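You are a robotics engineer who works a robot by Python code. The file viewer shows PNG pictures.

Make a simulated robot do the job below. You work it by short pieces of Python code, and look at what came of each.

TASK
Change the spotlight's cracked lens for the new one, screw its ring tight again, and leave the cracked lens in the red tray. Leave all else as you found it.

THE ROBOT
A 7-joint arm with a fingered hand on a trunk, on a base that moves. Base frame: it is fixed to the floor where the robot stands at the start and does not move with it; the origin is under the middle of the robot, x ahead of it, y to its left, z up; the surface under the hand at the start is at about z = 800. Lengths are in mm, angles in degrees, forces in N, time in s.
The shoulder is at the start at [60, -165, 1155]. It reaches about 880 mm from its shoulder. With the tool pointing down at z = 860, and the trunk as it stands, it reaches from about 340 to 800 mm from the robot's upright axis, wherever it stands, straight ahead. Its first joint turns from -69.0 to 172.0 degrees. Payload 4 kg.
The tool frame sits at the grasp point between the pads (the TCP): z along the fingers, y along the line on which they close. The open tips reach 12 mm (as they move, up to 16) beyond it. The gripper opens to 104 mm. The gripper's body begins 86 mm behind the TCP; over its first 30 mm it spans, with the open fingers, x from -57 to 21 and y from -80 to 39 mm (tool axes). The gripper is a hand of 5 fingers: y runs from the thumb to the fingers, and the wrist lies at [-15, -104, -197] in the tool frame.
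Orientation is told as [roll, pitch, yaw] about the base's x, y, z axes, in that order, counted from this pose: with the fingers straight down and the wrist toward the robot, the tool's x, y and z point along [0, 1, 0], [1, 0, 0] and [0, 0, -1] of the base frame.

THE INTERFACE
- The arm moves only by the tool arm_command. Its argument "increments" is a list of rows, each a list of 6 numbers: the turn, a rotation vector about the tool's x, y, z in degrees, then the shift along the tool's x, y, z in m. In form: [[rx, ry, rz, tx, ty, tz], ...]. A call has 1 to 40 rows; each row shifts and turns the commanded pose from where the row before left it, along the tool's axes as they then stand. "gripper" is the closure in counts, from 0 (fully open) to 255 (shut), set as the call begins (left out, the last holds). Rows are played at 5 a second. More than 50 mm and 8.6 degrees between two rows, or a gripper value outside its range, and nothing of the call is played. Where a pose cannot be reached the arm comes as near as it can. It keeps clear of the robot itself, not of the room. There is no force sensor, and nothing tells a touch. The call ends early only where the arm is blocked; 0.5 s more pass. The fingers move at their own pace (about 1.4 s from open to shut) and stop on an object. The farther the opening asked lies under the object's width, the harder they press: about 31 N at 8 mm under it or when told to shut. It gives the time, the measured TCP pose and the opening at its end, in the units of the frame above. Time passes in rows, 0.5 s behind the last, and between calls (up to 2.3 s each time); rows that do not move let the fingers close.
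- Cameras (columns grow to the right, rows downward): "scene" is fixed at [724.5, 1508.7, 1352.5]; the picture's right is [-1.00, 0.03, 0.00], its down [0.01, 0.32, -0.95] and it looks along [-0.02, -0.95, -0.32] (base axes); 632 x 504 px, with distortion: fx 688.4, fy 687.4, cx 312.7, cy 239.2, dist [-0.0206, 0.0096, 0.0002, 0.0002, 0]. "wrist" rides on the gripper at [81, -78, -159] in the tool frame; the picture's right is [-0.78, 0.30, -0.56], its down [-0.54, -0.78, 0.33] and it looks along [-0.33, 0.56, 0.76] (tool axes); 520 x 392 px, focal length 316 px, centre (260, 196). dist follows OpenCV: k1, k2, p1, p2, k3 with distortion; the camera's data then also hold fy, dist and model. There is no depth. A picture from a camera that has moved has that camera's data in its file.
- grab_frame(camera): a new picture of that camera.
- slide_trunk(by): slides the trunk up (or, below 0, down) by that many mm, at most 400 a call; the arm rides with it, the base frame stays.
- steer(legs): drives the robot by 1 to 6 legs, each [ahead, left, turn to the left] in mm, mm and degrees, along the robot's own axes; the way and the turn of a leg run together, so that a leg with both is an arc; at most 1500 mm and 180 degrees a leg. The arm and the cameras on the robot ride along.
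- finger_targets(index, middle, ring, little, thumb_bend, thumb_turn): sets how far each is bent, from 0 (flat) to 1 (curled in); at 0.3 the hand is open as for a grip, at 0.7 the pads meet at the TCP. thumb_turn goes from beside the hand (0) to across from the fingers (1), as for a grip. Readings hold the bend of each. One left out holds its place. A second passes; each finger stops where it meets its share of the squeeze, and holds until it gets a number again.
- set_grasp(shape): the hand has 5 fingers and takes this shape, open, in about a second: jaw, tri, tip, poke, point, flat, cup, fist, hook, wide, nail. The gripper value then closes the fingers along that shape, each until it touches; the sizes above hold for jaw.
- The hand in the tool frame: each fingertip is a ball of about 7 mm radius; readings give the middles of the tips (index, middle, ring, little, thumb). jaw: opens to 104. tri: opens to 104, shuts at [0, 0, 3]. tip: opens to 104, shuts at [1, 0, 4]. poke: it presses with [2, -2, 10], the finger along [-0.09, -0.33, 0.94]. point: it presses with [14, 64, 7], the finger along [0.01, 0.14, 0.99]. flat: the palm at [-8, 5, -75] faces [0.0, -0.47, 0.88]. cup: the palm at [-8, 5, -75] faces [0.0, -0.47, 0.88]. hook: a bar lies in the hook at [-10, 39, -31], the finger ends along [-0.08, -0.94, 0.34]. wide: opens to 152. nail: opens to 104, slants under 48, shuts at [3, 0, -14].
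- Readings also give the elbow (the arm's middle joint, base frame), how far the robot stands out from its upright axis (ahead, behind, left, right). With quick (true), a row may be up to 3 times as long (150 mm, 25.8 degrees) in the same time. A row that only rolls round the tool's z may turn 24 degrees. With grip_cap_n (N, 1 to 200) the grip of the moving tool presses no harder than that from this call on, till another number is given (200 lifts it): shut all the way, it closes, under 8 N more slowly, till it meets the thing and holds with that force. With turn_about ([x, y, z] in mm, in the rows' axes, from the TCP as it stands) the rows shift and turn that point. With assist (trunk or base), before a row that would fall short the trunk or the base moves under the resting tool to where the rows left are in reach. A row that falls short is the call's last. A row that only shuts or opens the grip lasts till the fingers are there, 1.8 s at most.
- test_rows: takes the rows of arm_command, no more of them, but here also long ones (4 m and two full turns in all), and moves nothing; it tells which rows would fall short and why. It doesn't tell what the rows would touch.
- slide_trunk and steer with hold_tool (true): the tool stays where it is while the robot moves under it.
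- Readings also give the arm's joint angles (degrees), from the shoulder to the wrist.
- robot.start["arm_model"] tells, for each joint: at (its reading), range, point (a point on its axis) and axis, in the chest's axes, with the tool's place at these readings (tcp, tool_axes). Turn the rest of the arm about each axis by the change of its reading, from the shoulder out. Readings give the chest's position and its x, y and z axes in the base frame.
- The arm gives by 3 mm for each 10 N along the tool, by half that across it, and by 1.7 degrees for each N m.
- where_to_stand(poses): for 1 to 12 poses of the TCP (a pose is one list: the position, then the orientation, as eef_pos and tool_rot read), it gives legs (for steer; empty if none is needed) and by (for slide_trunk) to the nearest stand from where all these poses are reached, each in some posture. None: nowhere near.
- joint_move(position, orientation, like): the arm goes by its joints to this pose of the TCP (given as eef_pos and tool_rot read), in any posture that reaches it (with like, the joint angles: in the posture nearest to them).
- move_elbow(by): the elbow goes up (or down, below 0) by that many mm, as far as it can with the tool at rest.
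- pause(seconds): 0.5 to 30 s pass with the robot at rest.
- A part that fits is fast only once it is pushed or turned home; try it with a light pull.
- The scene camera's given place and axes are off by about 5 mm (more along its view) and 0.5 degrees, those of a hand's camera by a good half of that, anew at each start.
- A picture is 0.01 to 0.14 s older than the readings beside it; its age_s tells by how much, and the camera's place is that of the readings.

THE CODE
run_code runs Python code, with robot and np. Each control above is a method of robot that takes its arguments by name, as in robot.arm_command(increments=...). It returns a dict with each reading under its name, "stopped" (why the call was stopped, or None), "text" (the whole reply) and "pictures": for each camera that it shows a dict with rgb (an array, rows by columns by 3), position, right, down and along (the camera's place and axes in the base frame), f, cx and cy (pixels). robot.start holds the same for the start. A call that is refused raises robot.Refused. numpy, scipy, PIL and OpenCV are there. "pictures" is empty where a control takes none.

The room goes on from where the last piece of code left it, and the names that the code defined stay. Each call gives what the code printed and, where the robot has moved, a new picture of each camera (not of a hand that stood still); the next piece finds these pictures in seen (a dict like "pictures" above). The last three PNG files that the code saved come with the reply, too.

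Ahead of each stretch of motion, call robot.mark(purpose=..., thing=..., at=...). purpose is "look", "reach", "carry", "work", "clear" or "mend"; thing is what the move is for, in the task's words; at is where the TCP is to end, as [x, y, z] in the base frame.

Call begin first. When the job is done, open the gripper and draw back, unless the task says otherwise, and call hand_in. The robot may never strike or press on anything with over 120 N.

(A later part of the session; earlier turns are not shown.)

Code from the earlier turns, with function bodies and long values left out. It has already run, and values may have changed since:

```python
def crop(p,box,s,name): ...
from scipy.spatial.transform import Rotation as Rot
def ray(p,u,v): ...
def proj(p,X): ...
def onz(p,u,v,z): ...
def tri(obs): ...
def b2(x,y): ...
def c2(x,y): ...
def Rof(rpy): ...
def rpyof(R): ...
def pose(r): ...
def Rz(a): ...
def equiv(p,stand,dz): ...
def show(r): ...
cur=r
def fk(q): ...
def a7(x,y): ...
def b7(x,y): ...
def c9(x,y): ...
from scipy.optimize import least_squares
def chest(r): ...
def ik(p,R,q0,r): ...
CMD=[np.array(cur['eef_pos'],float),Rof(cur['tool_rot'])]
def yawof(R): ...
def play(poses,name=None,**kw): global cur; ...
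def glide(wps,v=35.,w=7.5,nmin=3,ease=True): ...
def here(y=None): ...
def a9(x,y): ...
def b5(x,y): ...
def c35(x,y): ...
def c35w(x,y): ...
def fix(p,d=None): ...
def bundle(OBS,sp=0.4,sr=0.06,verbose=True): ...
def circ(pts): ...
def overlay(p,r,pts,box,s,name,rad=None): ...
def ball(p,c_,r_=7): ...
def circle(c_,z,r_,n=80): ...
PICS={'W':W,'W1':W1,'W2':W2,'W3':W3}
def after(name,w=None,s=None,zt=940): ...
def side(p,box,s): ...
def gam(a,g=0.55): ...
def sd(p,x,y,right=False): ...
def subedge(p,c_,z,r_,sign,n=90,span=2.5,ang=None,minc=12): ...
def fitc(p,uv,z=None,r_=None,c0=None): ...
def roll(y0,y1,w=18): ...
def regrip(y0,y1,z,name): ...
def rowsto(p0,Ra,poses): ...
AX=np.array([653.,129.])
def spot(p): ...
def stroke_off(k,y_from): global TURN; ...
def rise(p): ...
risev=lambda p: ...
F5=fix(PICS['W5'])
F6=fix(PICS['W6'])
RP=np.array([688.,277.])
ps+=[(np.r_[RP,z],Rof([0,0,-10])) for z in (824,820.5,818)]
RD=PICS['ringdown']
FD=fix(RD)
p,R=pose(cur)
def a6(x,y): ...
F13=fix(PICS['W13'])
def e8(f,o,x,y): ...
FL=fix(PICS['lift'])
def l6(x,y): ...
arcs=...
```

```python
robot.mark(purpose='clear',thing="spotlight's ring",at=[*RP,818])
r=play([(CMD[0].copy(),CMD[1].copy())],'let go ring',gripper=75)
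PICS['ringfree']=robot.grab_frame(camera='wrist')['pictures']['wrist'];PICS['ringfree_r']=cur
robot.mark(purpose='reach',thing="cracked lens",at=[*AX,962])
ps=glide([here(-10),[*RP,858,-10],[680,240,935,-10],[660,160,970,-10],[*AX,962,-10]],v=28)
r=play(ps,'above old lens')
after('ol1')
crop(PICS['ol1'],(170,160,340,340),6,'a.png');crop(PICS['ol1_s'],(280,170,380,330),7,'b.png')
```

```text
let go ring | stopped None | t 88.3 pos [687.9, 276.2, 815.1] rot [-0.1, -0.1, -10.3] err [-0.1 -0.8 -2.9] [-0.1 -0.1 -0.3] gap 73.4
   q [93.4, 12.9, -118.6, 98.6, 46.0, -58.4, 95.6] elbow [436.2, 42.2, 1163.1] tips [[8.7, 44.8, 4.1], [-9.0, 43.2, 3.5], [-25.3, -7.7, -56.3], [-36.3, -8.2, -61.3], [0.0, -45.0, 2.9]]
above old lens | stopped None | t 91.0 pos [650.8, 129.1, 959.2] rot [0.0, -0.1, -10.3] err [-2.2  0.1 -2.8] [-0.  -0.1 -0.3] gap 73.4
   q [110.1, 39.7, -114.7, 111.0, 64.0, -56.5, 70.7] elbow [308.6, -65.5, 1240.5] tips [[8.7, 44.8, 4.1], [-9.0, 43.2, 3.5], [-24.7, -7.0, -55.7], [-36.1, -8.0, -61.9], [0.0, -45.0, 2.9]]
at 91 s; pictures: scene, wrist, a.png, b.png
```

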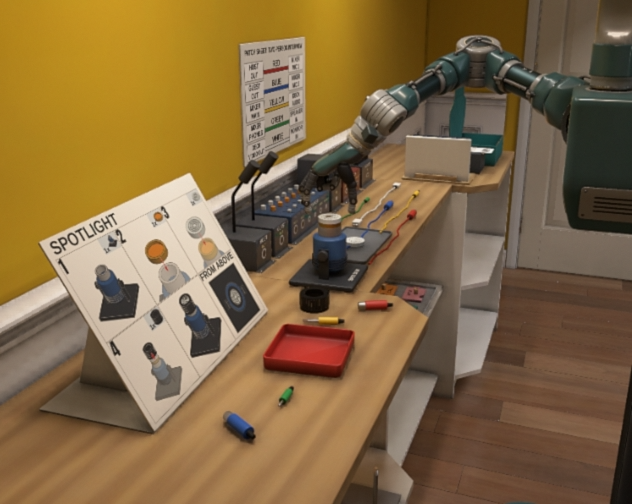

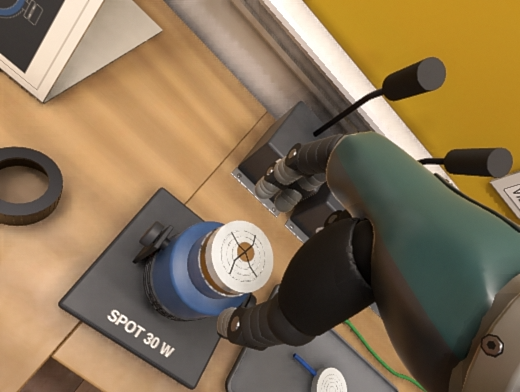

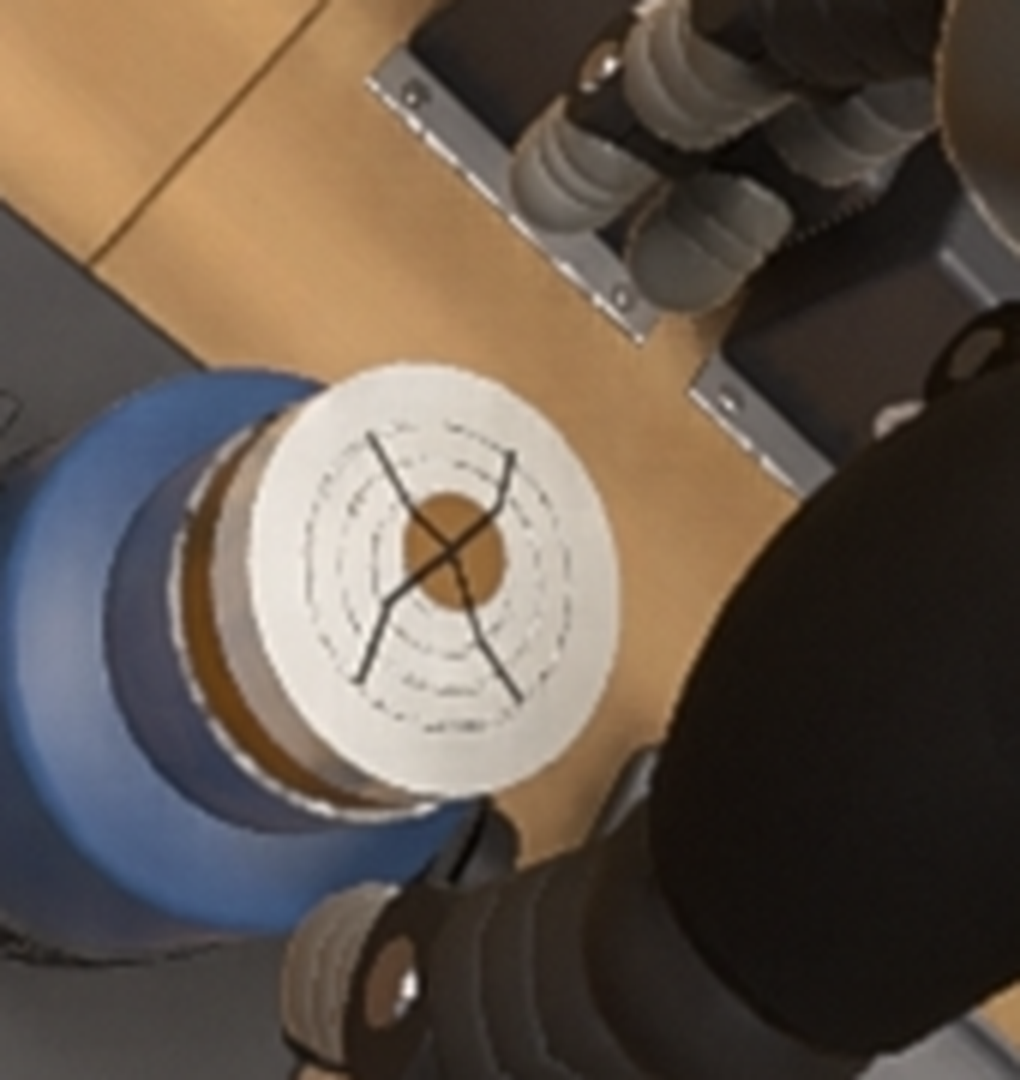

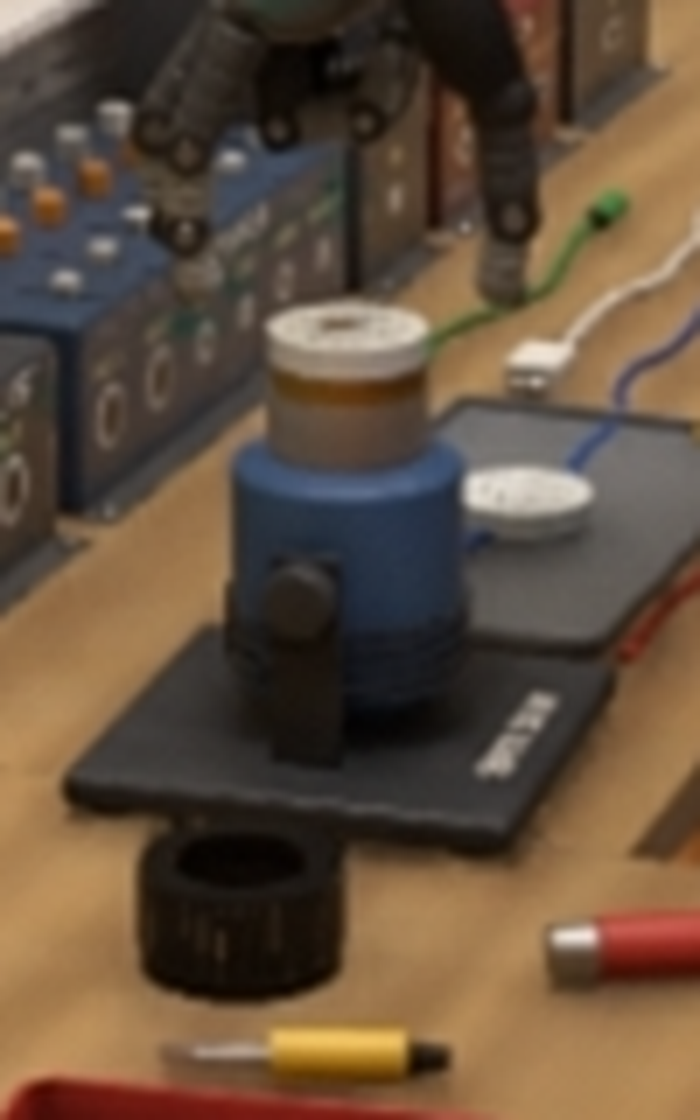

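```python
# mean camera pose in the tool frame
Ts=[];Rs=[]
for n in PICS:
    if n.endswith('_r') and n[:-2] in PICS:
        p,R=pose(PICS[n]);w_=PICS[n[:-2]]
        Ts.append(R.T@(w_['position']-p));Rs.append(R.T@np.array([w_['right'],w_['down'],w_['along']]).T)
CT=np.mean(Ts,0);CR=Rot.from_matrix(Rs).mean().as_matrix();print(len(Ts),CT,np.std(Ts,0),np.round(CR.T*1000))
def camat(pic,p,R):
    q=dict(pic);q['position']=p+R@CT;q['right'],q['down'],q['along']=(R@CR).T;return fix(q)
O1=PICS['ol1'];p,R=pose(cur);FO=camat(O1,p,R)
def o6(x,y): return (170+x/6-.5,160+y/6-.5)
uv=subedge(FO,[652,128.5],940,24.3,0,n=90,span=3)
print('lens top',fitc(FO,uv),fitc(FO,uv,z=940.3),fitc(FO,uv,r_=24.))
print('spot',fitc(FO,subedge(FO,[654,128],940.3,6.7,0,n=60,span=2.5),z=940.3))
arcs={'neck base':[(165,470),(120,540),(104,640),(130,740),(200,812),(290,835)],'neck top':[(215,455),(180,520),(169,600),(190,700),(260,785),(370,822)],'filter bottom':[(215,470),(188,530),(181,600),(200,690),(265,770),(360,811)],'filter top':[(250,450),(222,510),(213,580),(235,675),(295,760),(380,803)]}
for n,a in arcs.items():
    u_=[o6(*q) for q in a]
    print(n,[ (z,fitc(FO,u_,z=z)[0]) for z in ((900,) if n=='neck base' else (920,922) if n!='filter top' else (929,931))])
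tips=[p+R@np.array(t) for t in cur['fingertips']]
overlay(FO,cur,[ball(FO,tips[i]) for i in (0,1,4)]+[circle(AX,940.3,24),circle(AX,931,24),circle(AX,921,24),circle(AX,900,24)],(170,160,340,350),6,'a.png')
```

```text
17 [  81.2  -77.5 -159.2] [0.7 1.  0.7] [[-776.  296. -557.]
 [-535. -777.  332.]
 [-335.  556.  761.]]
lens top ([585.42, 225.01, 1118.53, 0.0], 90, 0.0) ([651.45, 128.81, 940.3, 23.85], 90, 0.07) ([651.87, 128.19, 939.17, 24.0], 90, 0.07)
spot ([654.03, 128.07, 940.3, 6.7], 60, 0.07)
neck base [(900, [652.9, 126.67, 900.0, 26.15])]
neck top [(920, [652.1, 127.85, 920.0, 25.14]), (922, [651.42, 128.83, 922.0, 24.88])]
filter bottom [(920, [652.83, 127.13, 920.53, 24.5]), (922, [652.15, 128.12, 922.0, 24.25])]
filter top [(929, [652.65, 127.04, 929.0, 24.66]), (931, [651.94, 128.07, 931.21, 24.4])]
at 91 s; pictures: a.png
```

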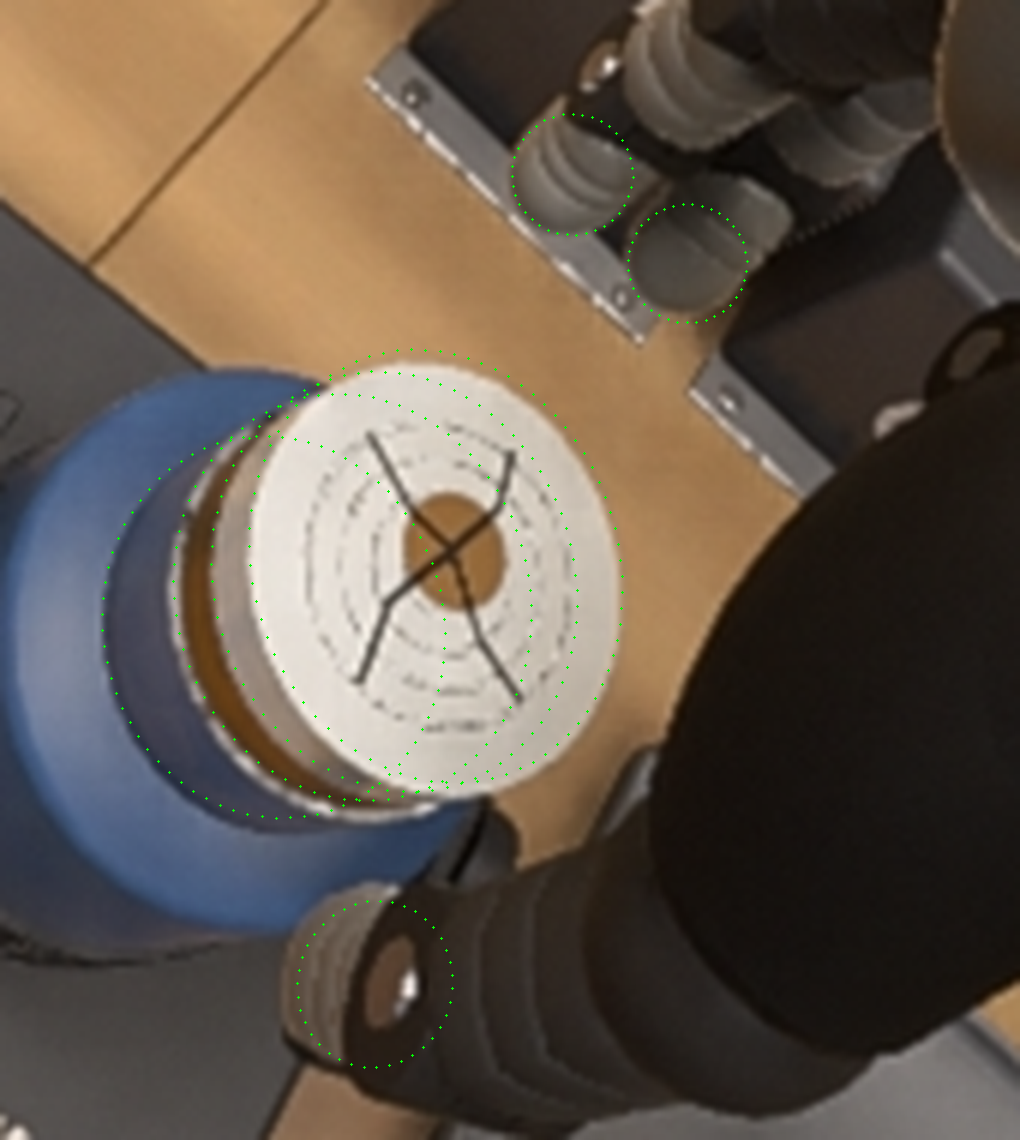

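```python
G=CMD[0]+[0.8,-0.5,-19.0];print(G)
robot.mark(purpose='reach',thing="cracked lens",at=[651.6,128.6,940.3])
ps=glide([here(-10),[*G,-10]],v=8,nmin=4)
r=play(ps,'at old lens',gripper=100)
after('ol2')
def lensrel(pic,zguess,cguess,r_=24.,span=3,ang=None):
    p,R=pose(cur);f=camat(pic,p,R)
    uv=subedge(f,cguess,zguess,r_,0,n=90,span=span,ang=ang)
    x=fitc(f,uv,r_=r_,c0=cguess) if False else None
    def res(x):
        X=np.array([onz(f,u,v,x[2]) for u,v in uv]);return np.linalg.norm(X[:,:2]-x[:2],axis=1)-r_
    s=least_squares(res,[*cguess,zguess],loss='cauchy',f_scale=0.2)
    return s.x,s.x-p,R.T@(s.x-p),len(uv),round(float(np.median(np.abs(s.fun))),2)
print(lensrel(PICS['ol2'],940,[651.6,128.6],23.95))
crop(PICS['ol2'],(170,160,340,340),6,'a.png');crop(PICS['ol2_s'],(290,180,370,260),11,'b.png')
```

```text
[653.8 128.5 943. ]
at old lens | stopped None | t 92.4 pos [653.6, 130.4, 941.5] rot [-0.1, -0.1, -10.3] err [-0.2  1.9 -1.5] [-0.1 -0.1 -0.3] gap 63.2
   q [107.8, 39.4, -115.1, 110.6, 61.2, -55.7, 72.1] elbow [317.8, -66.3, 1230.6] tips [[9.5, 39.0, 4.4], [-9.4, 37.9, 3.6], [-25.0, -6.7, -55.2], [-36.1, -8.0, -61.9], [-0.2, -39.0, 3.9]]
(array([652.8, 130.2, 940.2]), array([-0.8, -0.2, -1.3]), array([-0.4, -0.7,  1.3]), 84, 0.09)
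at 92 s; pictures: scene, wrist, a.png, b.png
```

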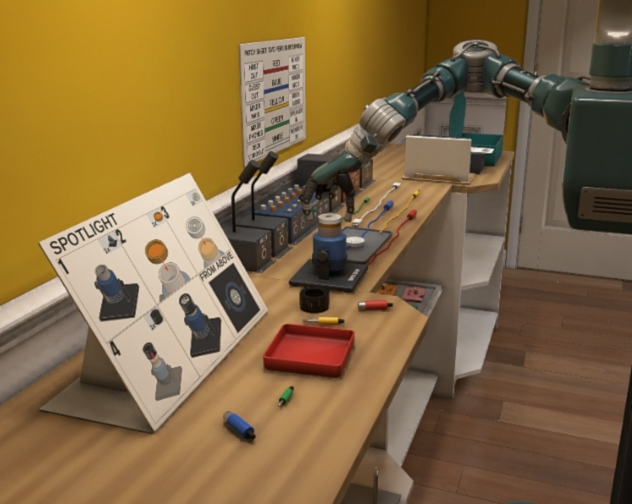

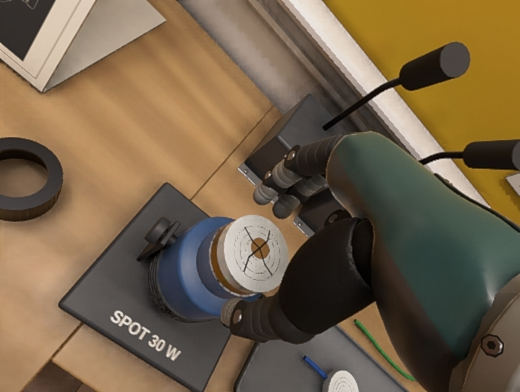

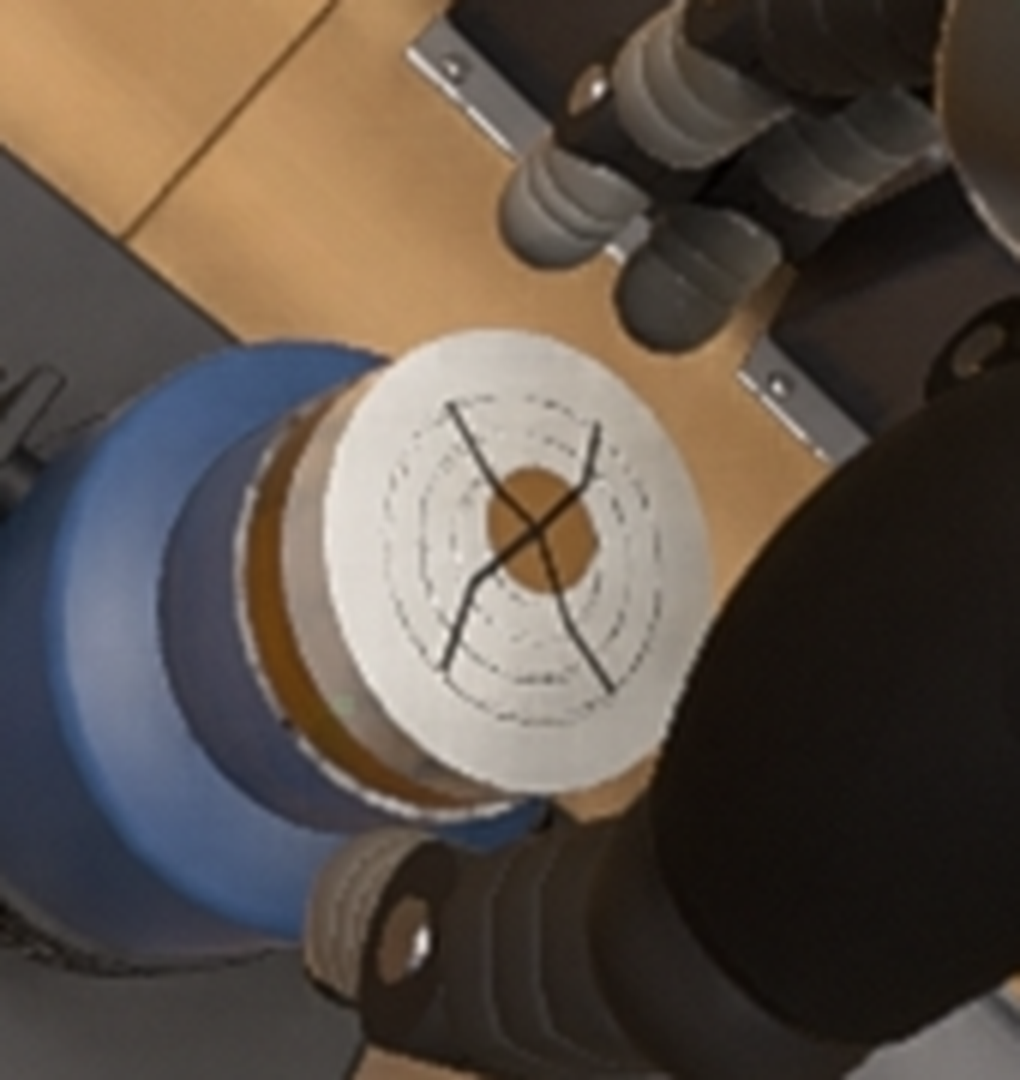

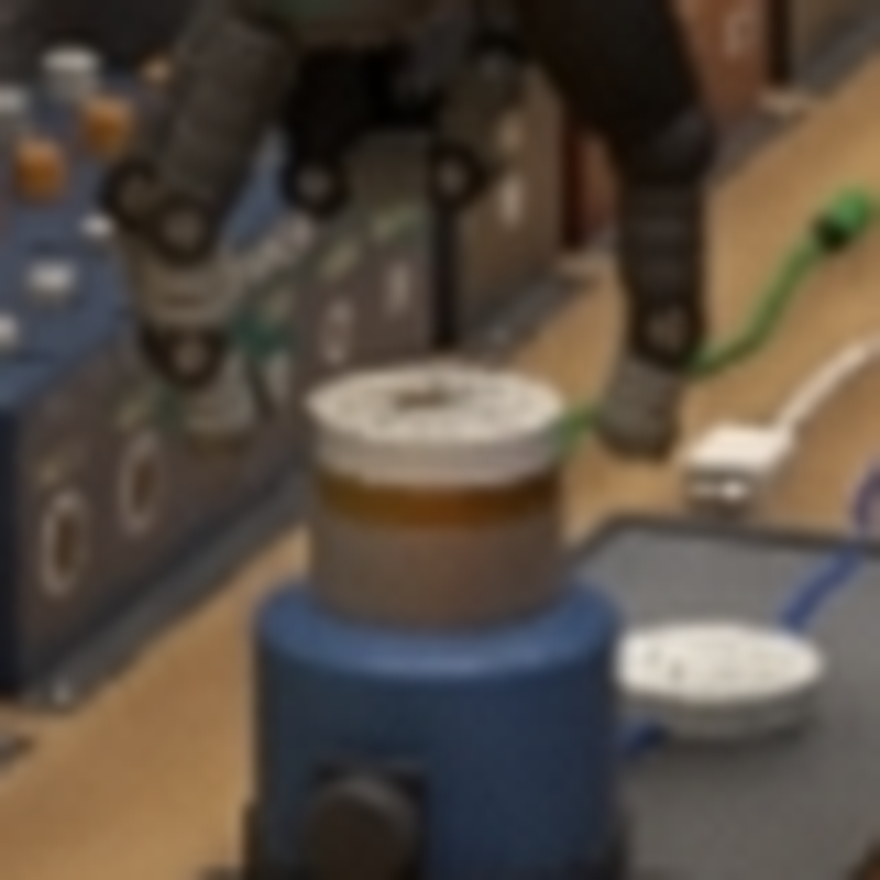

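```python
r=play([(CMD[0].copy(),CMD[1].copy())],'pinch old',gripper=255,grip_cap_n=8)
after('ol3');print(lensrel(PICS['ol3'],940,[652.5,129.5],23.95))
crop(PICS['ol3'],(170,160,340,340),6,'c.png')
if 38<r['finger_gap']<52:
    robot.mark(purpose='carry',thing="cracked lens",at=[651.6,128.6,962])
    ps=[(G+[0,0,d],Rof([0,0,-10])) for d in (1.5,4,8,13,18,22)]
    r=play(ps,'lift old')
    after('ol4')
    crop(PICS['ol4'],(170,160,340,340),6,'a.png');crop(PICS['ol4_s'],(290,180,370,260),11,'b.png')
```

```text
pinch old | stopped None | t 93.7 pos [653.6, 130.4, 941.7] rot [-0.1, -0.1, -10.3] err [-0.2  1.9 -1.3] [-0.1 -0.1 -0.3] gap 41.4
   q [107.8, 39.4, -115.1, 110.6, 61.2, -55.7, 72.1] elbow [314.5, -64.0, 1234.4] tips [[9.6, 26.3, 3.3], [-8.5, 27.5, 4.0], [-25.7, -6.5, -55.4], [-36.1, -8.0, -61.9], [0.2, -30.7, 3.3]]
(array([652. , 130.1, 939.8]), array([-1.6, -0.3, -1.9]), array([-0.6, -1.6,  1.9]), 89, 0.16)
lift old | stopped None | t 95.4 pos [653.7, 128.8, 963.6] rot [-0.1, -0.1, -10.3] err [-0.1  0.3 -1.4] [-0.1 -0.1 -0.3] gap 40.9
   q [110.3, 39.6, -114.6, 110.7, 64.5, -56.5, 70.4] elbow [310.5, -63.7, 1244.6] tips [[9.6, 26.3, 3.3], [-8.5, 27.5, 4.0], [-25.8, -4.3, -64.4], [-37.5, -6.5, -71.6], [-0.1, -30.1, 3.7]]
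at 95 s; pictures: scene, wrist, c.png, a.png, b.png
```

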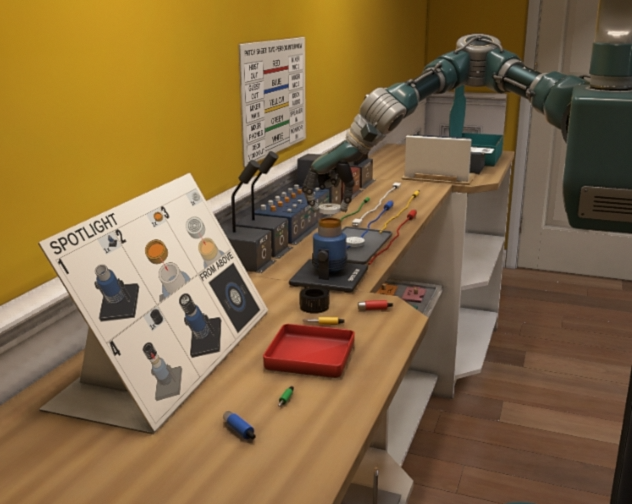

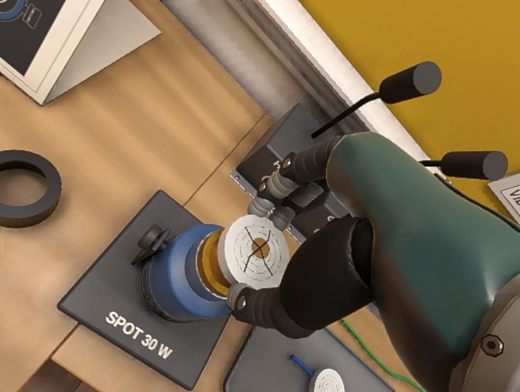

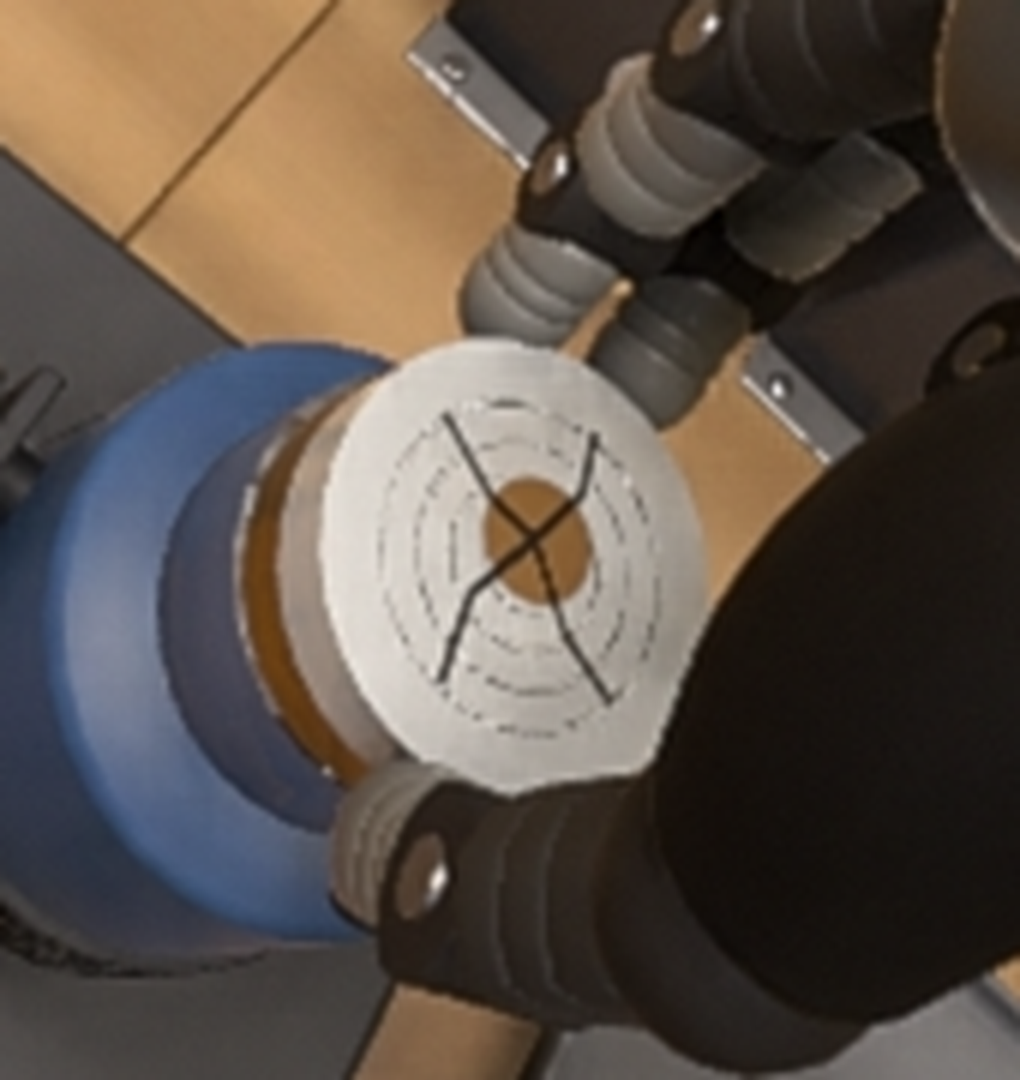

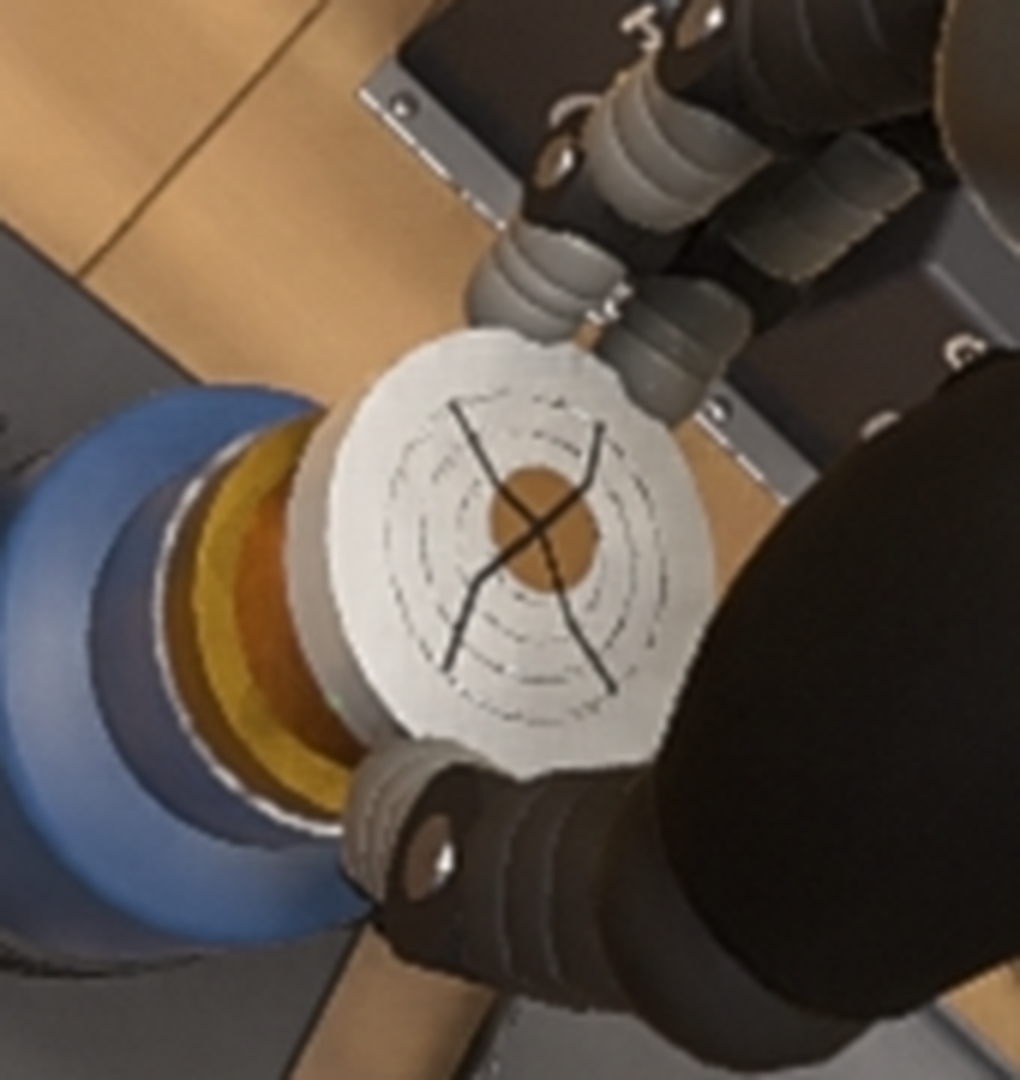

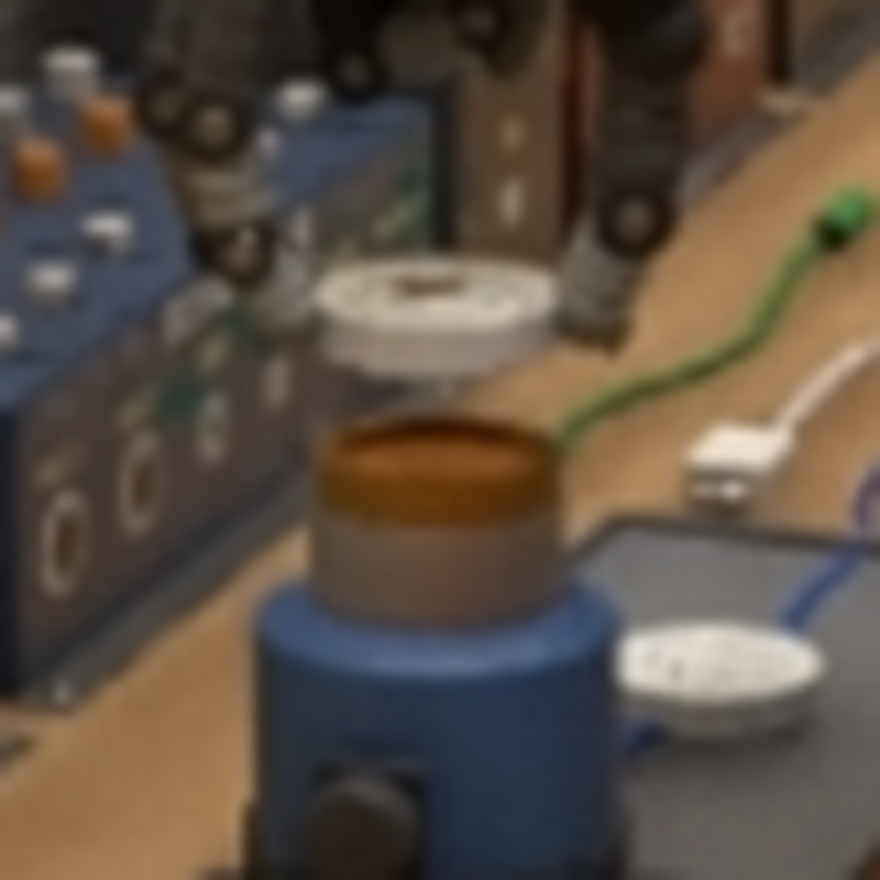

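```python
crop(RD,(0,0,110,170),6,'a.png');crop(PICS['W6'],(290,85,400,150),9,'b.png');crop(PICS['ol4_s'],(255,310,365,385),9,'c.png')
print(lensrel(PICS['ol4'],962,[652.5,129],23.95))
```

```text
(array([653.3, 128.1, 961.9]), array([-0.4, -0.7, -1.7]), array([-0.7, -0.2,  1.7]), 85, 0.23)
at 95 s; pictures: a.png, b.png, c.png
```

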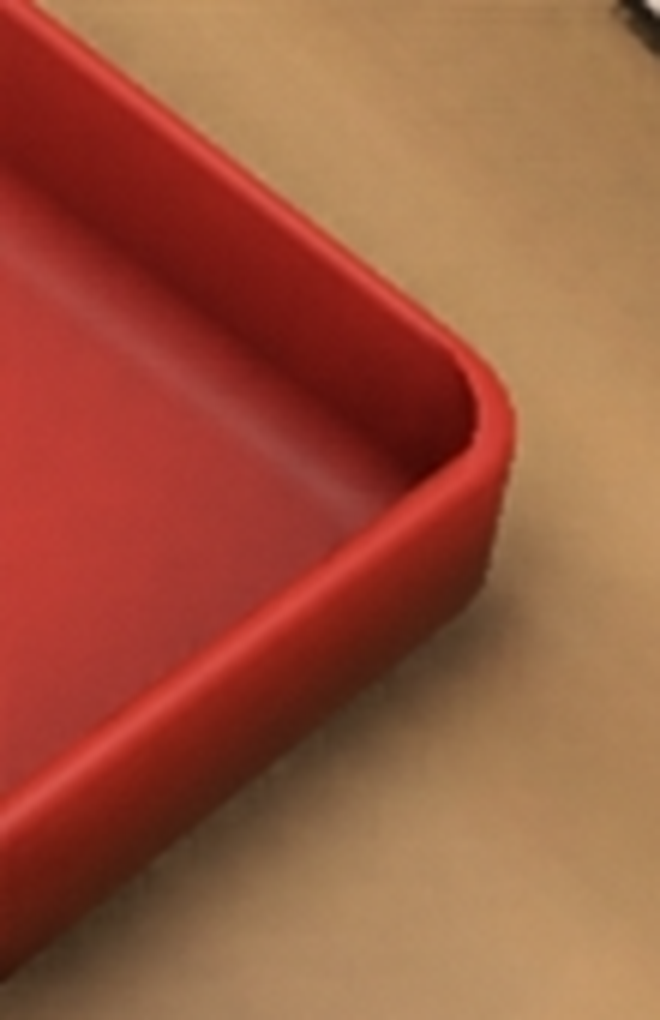

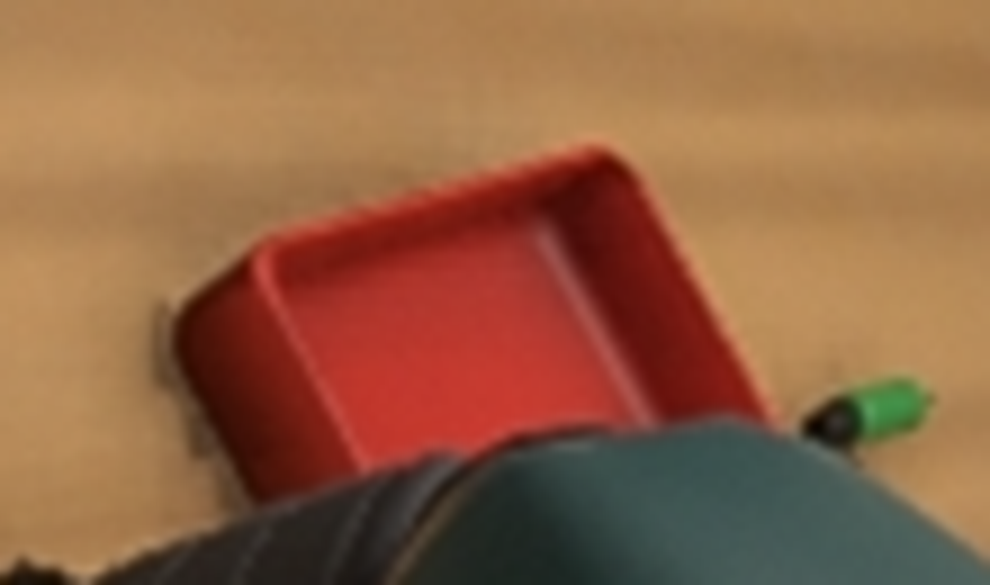

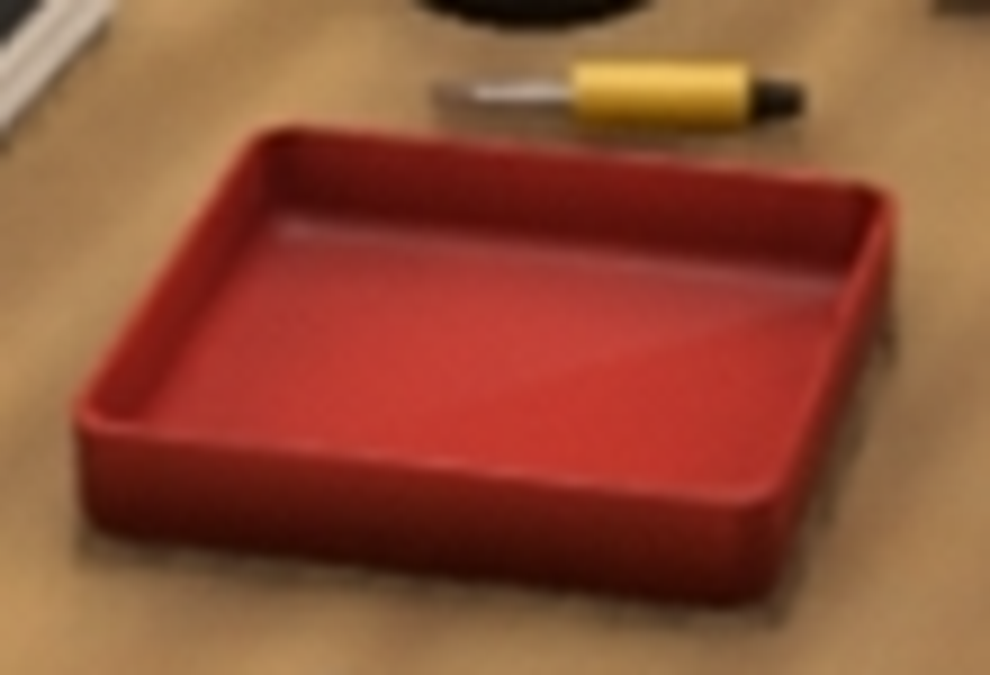

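```python
for z in (822,826):
    a=onz(FD,500/6,420/6,z);b=onz(F6,290+258/9,85+255/9,z);c_=onz(F6,290+603/9,85+152/9,z)
    print(z,a,b,c_,(a+c_)/2, onz(FD,0,830/6,z),onz(FD,10/6,0,z))
print(onz(FD,0,980/6,800),onz(FD,480/6,595/6,800),onz(F6,290+178/9,85+330/9,800))
TP=np.array([694.,472.])
robot.mark(purpose='carry',thing="cracked lens",at=[*TP,815])
ps=glide([here(-10),[660,190,966,-10],[684,400,905,-14],[*TP,850,-15],[*TP,830,-15]],v=32)
ps+=[(np.r_[TP,z],Rof([0,0,-15])) for z in (824,819.5,816.5)]
print(len(ps),robot.test_rows(increments=rowsto(*CMD,ps))['text'][:200])
mid=(onz(FD,500/6,420/6,824)+onz(F6,290+603/9,85+152/9,824))/2
if np.linalg.norm(mid[:2]-TP)<10:
    r=play(ps,'old lens down')
    after('tr1')
    crop(PICS['tr1'],(150,140,340,360),5,'a.png');crop(PICS['tr1_s'],(250,280,380,390),8,'b.png')
```

```text
822 [743.2 401.1 822. ] [624.9 437.7 822. ] [655.1 552.1 822. ] [699.1 476.6 822. ] [690.6 413.3 822. ] [758.  443.8 822. ]
826 [740.  400.4 826. ] [624.6 431.5 826. ] [654.3 544.1 826. ] [697.2 472.3 826. ] [688.8 412.3 826. ] [754.4 442.  826. ]
[688.6 413.7 800. ] [740.9 399.3 800. ] [626.9 438.9 800. ]
18 every row is in reach
fingertips at the last pose, as now bent (base frame): [[724.0, 473.0, 810.0], [720.0, 456.0, 810.0], [685.0, 449.0, 879.0], [681.0, 438.0, 885.0], [668.0, 480.0, 811.0]]
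old lens down | stopped None | t 99.2 pos [697.3, 473.5, 816.6] rot [-0.1, -0.1, -15.7] err [3.3 1.5 0.1] [-0.1 -0.1 -0.7] gap 40.9
   q [70.3, -12.9, -94.9, 78.2, 33.8, -84.5, 89.4] elbow [467.6, 193.1, 1041.2] tips [[9.6, 26.3, 3.3], [-8.5, 27.5, 4.0], [-25.8, -4.3, -64.4], [-37.5, -6.5, -71.6], [-0.1, -30.1, 3.7]]
at 99 s; pictures: scene, wrist, a.png, b.png
```

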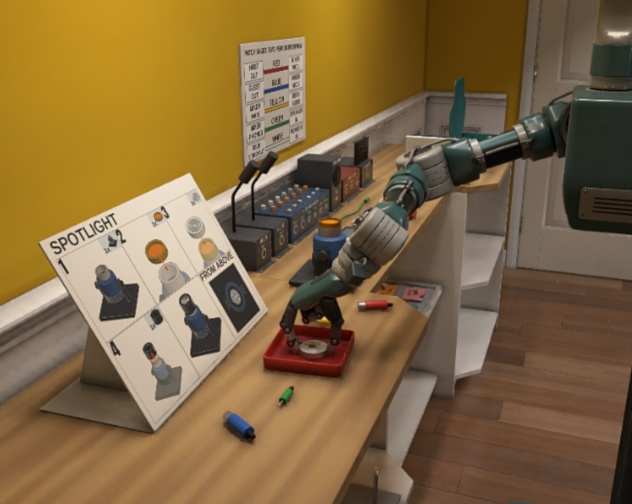

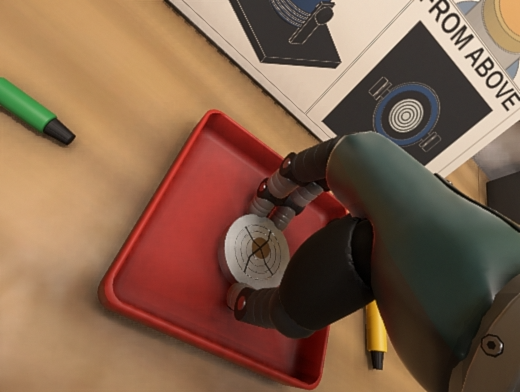

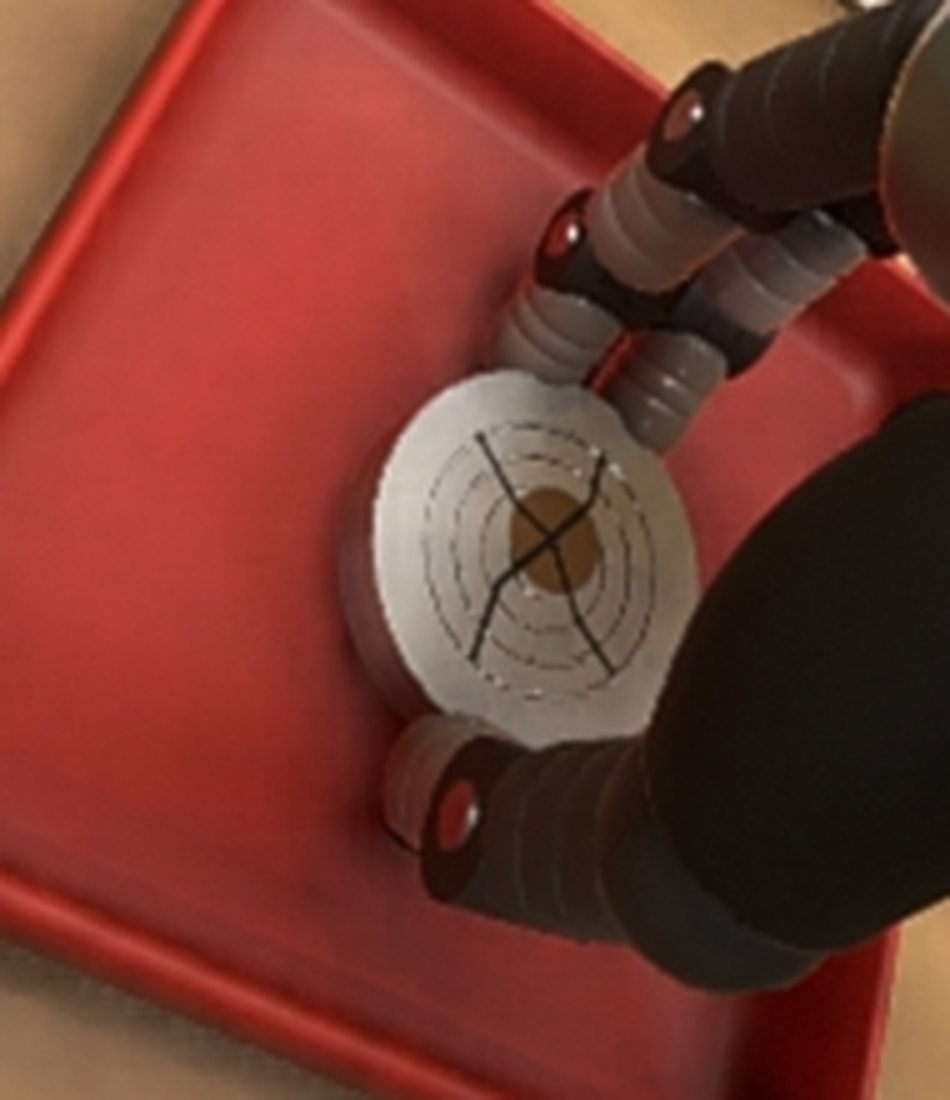

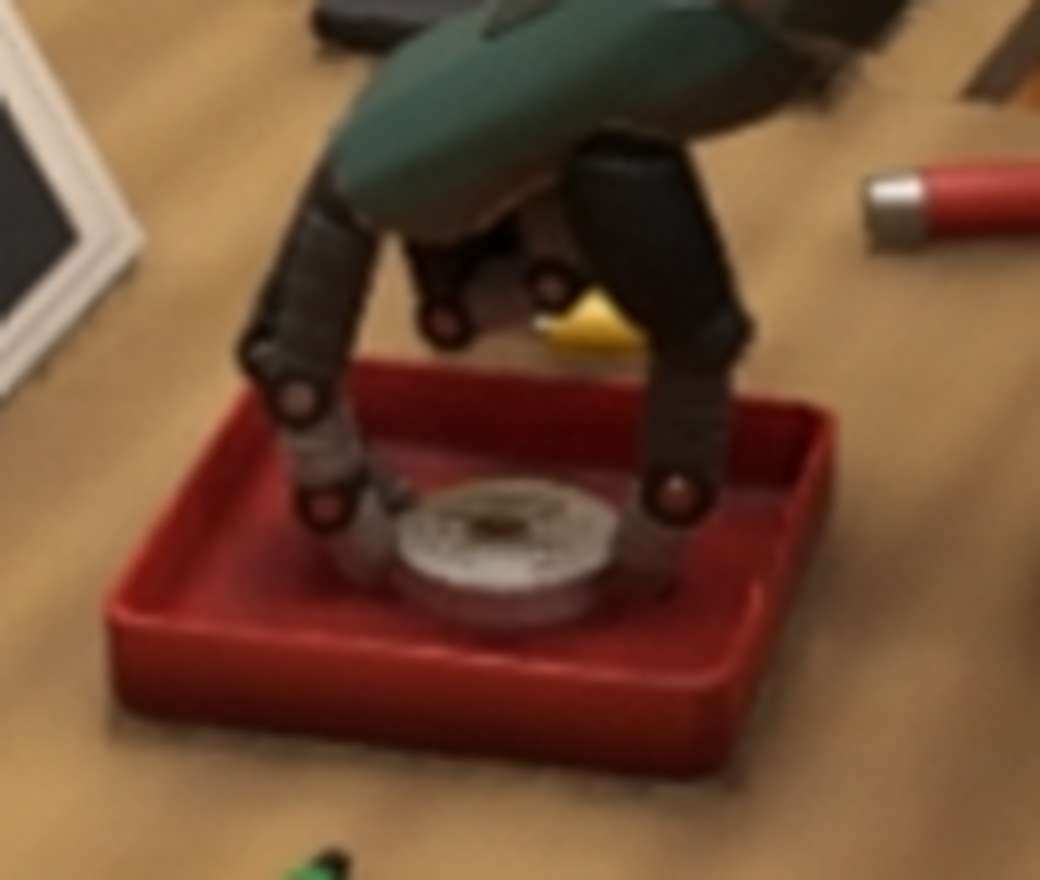

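```python
r=play([(np.r_[TP,814.8],Rof([0,0,-15]))],'settle')
robot.mark(purpose='clear',thing="cracked lens",at=[*TP,815])
r=play([(CMD[0].copy(),CMD[1].copy())],'let go old',gripper=100)
PICS['tr2']=robot.grab_frame(camera='wrist')['pictures']['wrist'];PICS['tr2_r']=cur
NL=np.array([581.2,-81.6])
robot.mark(purpose='reach',thing="new lens",at=[*NL,840])
ps=glide([here(-15),[*TP,845,-15],[660,390,910,-15],[590,210,968,-15],[568,50,955,-15],[578,-65,880,-15],[*NL,842,-15]],v=38)
print(len(ps),robot.test_rows(increments=rowsto(*CMD,ps))['text'][:200])
r=play(ps,'above new lens')
after('nl1')
print(lensrel(PICS['nl1'],813,NL,23.95,span=4))
crop(PICS['nl1'],(150,160,340,350),6,'a.png');crop(PICS['nl1_s'],(250,180,420,390),5,'b.png')
```

```text
settle | stopped None | t 99.6 pos [697.4, 473.4, 816.3] rot [0.0, -0.2, -15.7] err [3.4 1.4 1.5] [-0.1 -0.2 -0.7] gap 41.4
   q [68.8, -12.8, -93.4, 78.1, 32.1, -85.1, 88.2] elbow [465.1, 194.2, 1034.2] tips [[9.6, 26.3, 3.3], [-8.9, 25.5, 3.6], [-25.8, -4.3, -64.4], [-37.5, -6.5, -71.6], [-0.1, -30.1, 3.7]]
let go old | stopped None | t 101.7 pos [697.7, 473.4, 816.4] rot [0.0, -0.1, -15.7] err [3.7 1.4 1.6] [-0.  -0.1 -0.7] gap 53.7
   q [68.7, -12.8, -93.3, 78.0, 32.1, -85.0, 88.1] elbow [465.1, 194.2, 1034.2] tips [[8.2, 36.7, 3.5], [-9.1, 35.3, 3.9], [-25.1, -6.7, -62.2], [-36.2, -7.0, -67.0], [0.0, -31.6, 2.9]]
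21 every row is in reach
fingertips at the last pose, as now bent (base frame): [[617.0, -83.0, 837.0], [611.0, -99.0, 837.0], [566.0, -103.0, 903.0], [563.0, -114.0, 908.0], [549.0, -73.0, 838.0]]
above new lens | stopped None | t 107.0 pos [579.9, -80.8, 842.1] rot [-0.1, -0.1, -15.6] err [-1.3  0.8  0.1] [-0.1 -0.1 -0.6] gap 64.1
   q [66.1, 66.6, -79.2, 101.7, 55.8, -49.7, 38.6] elbow [163.0, -113.0, 1095.4] tips [[8.1, 38.6, 3.3], [-8.7, 38.8, 3.8], [-24.7, -6.7, -55.4], [-36.1, -8.1, -62.2], [-0.1, -40.7, 3.1]]
(array([581. , -82.3, 817.1]), array([  1.1,  -1.5, -25. ]), array([-1.1,  1.5, 25. ]), 80, 0.08)
at 107 s; pictures: scene, wrist, a.png, b.png
```

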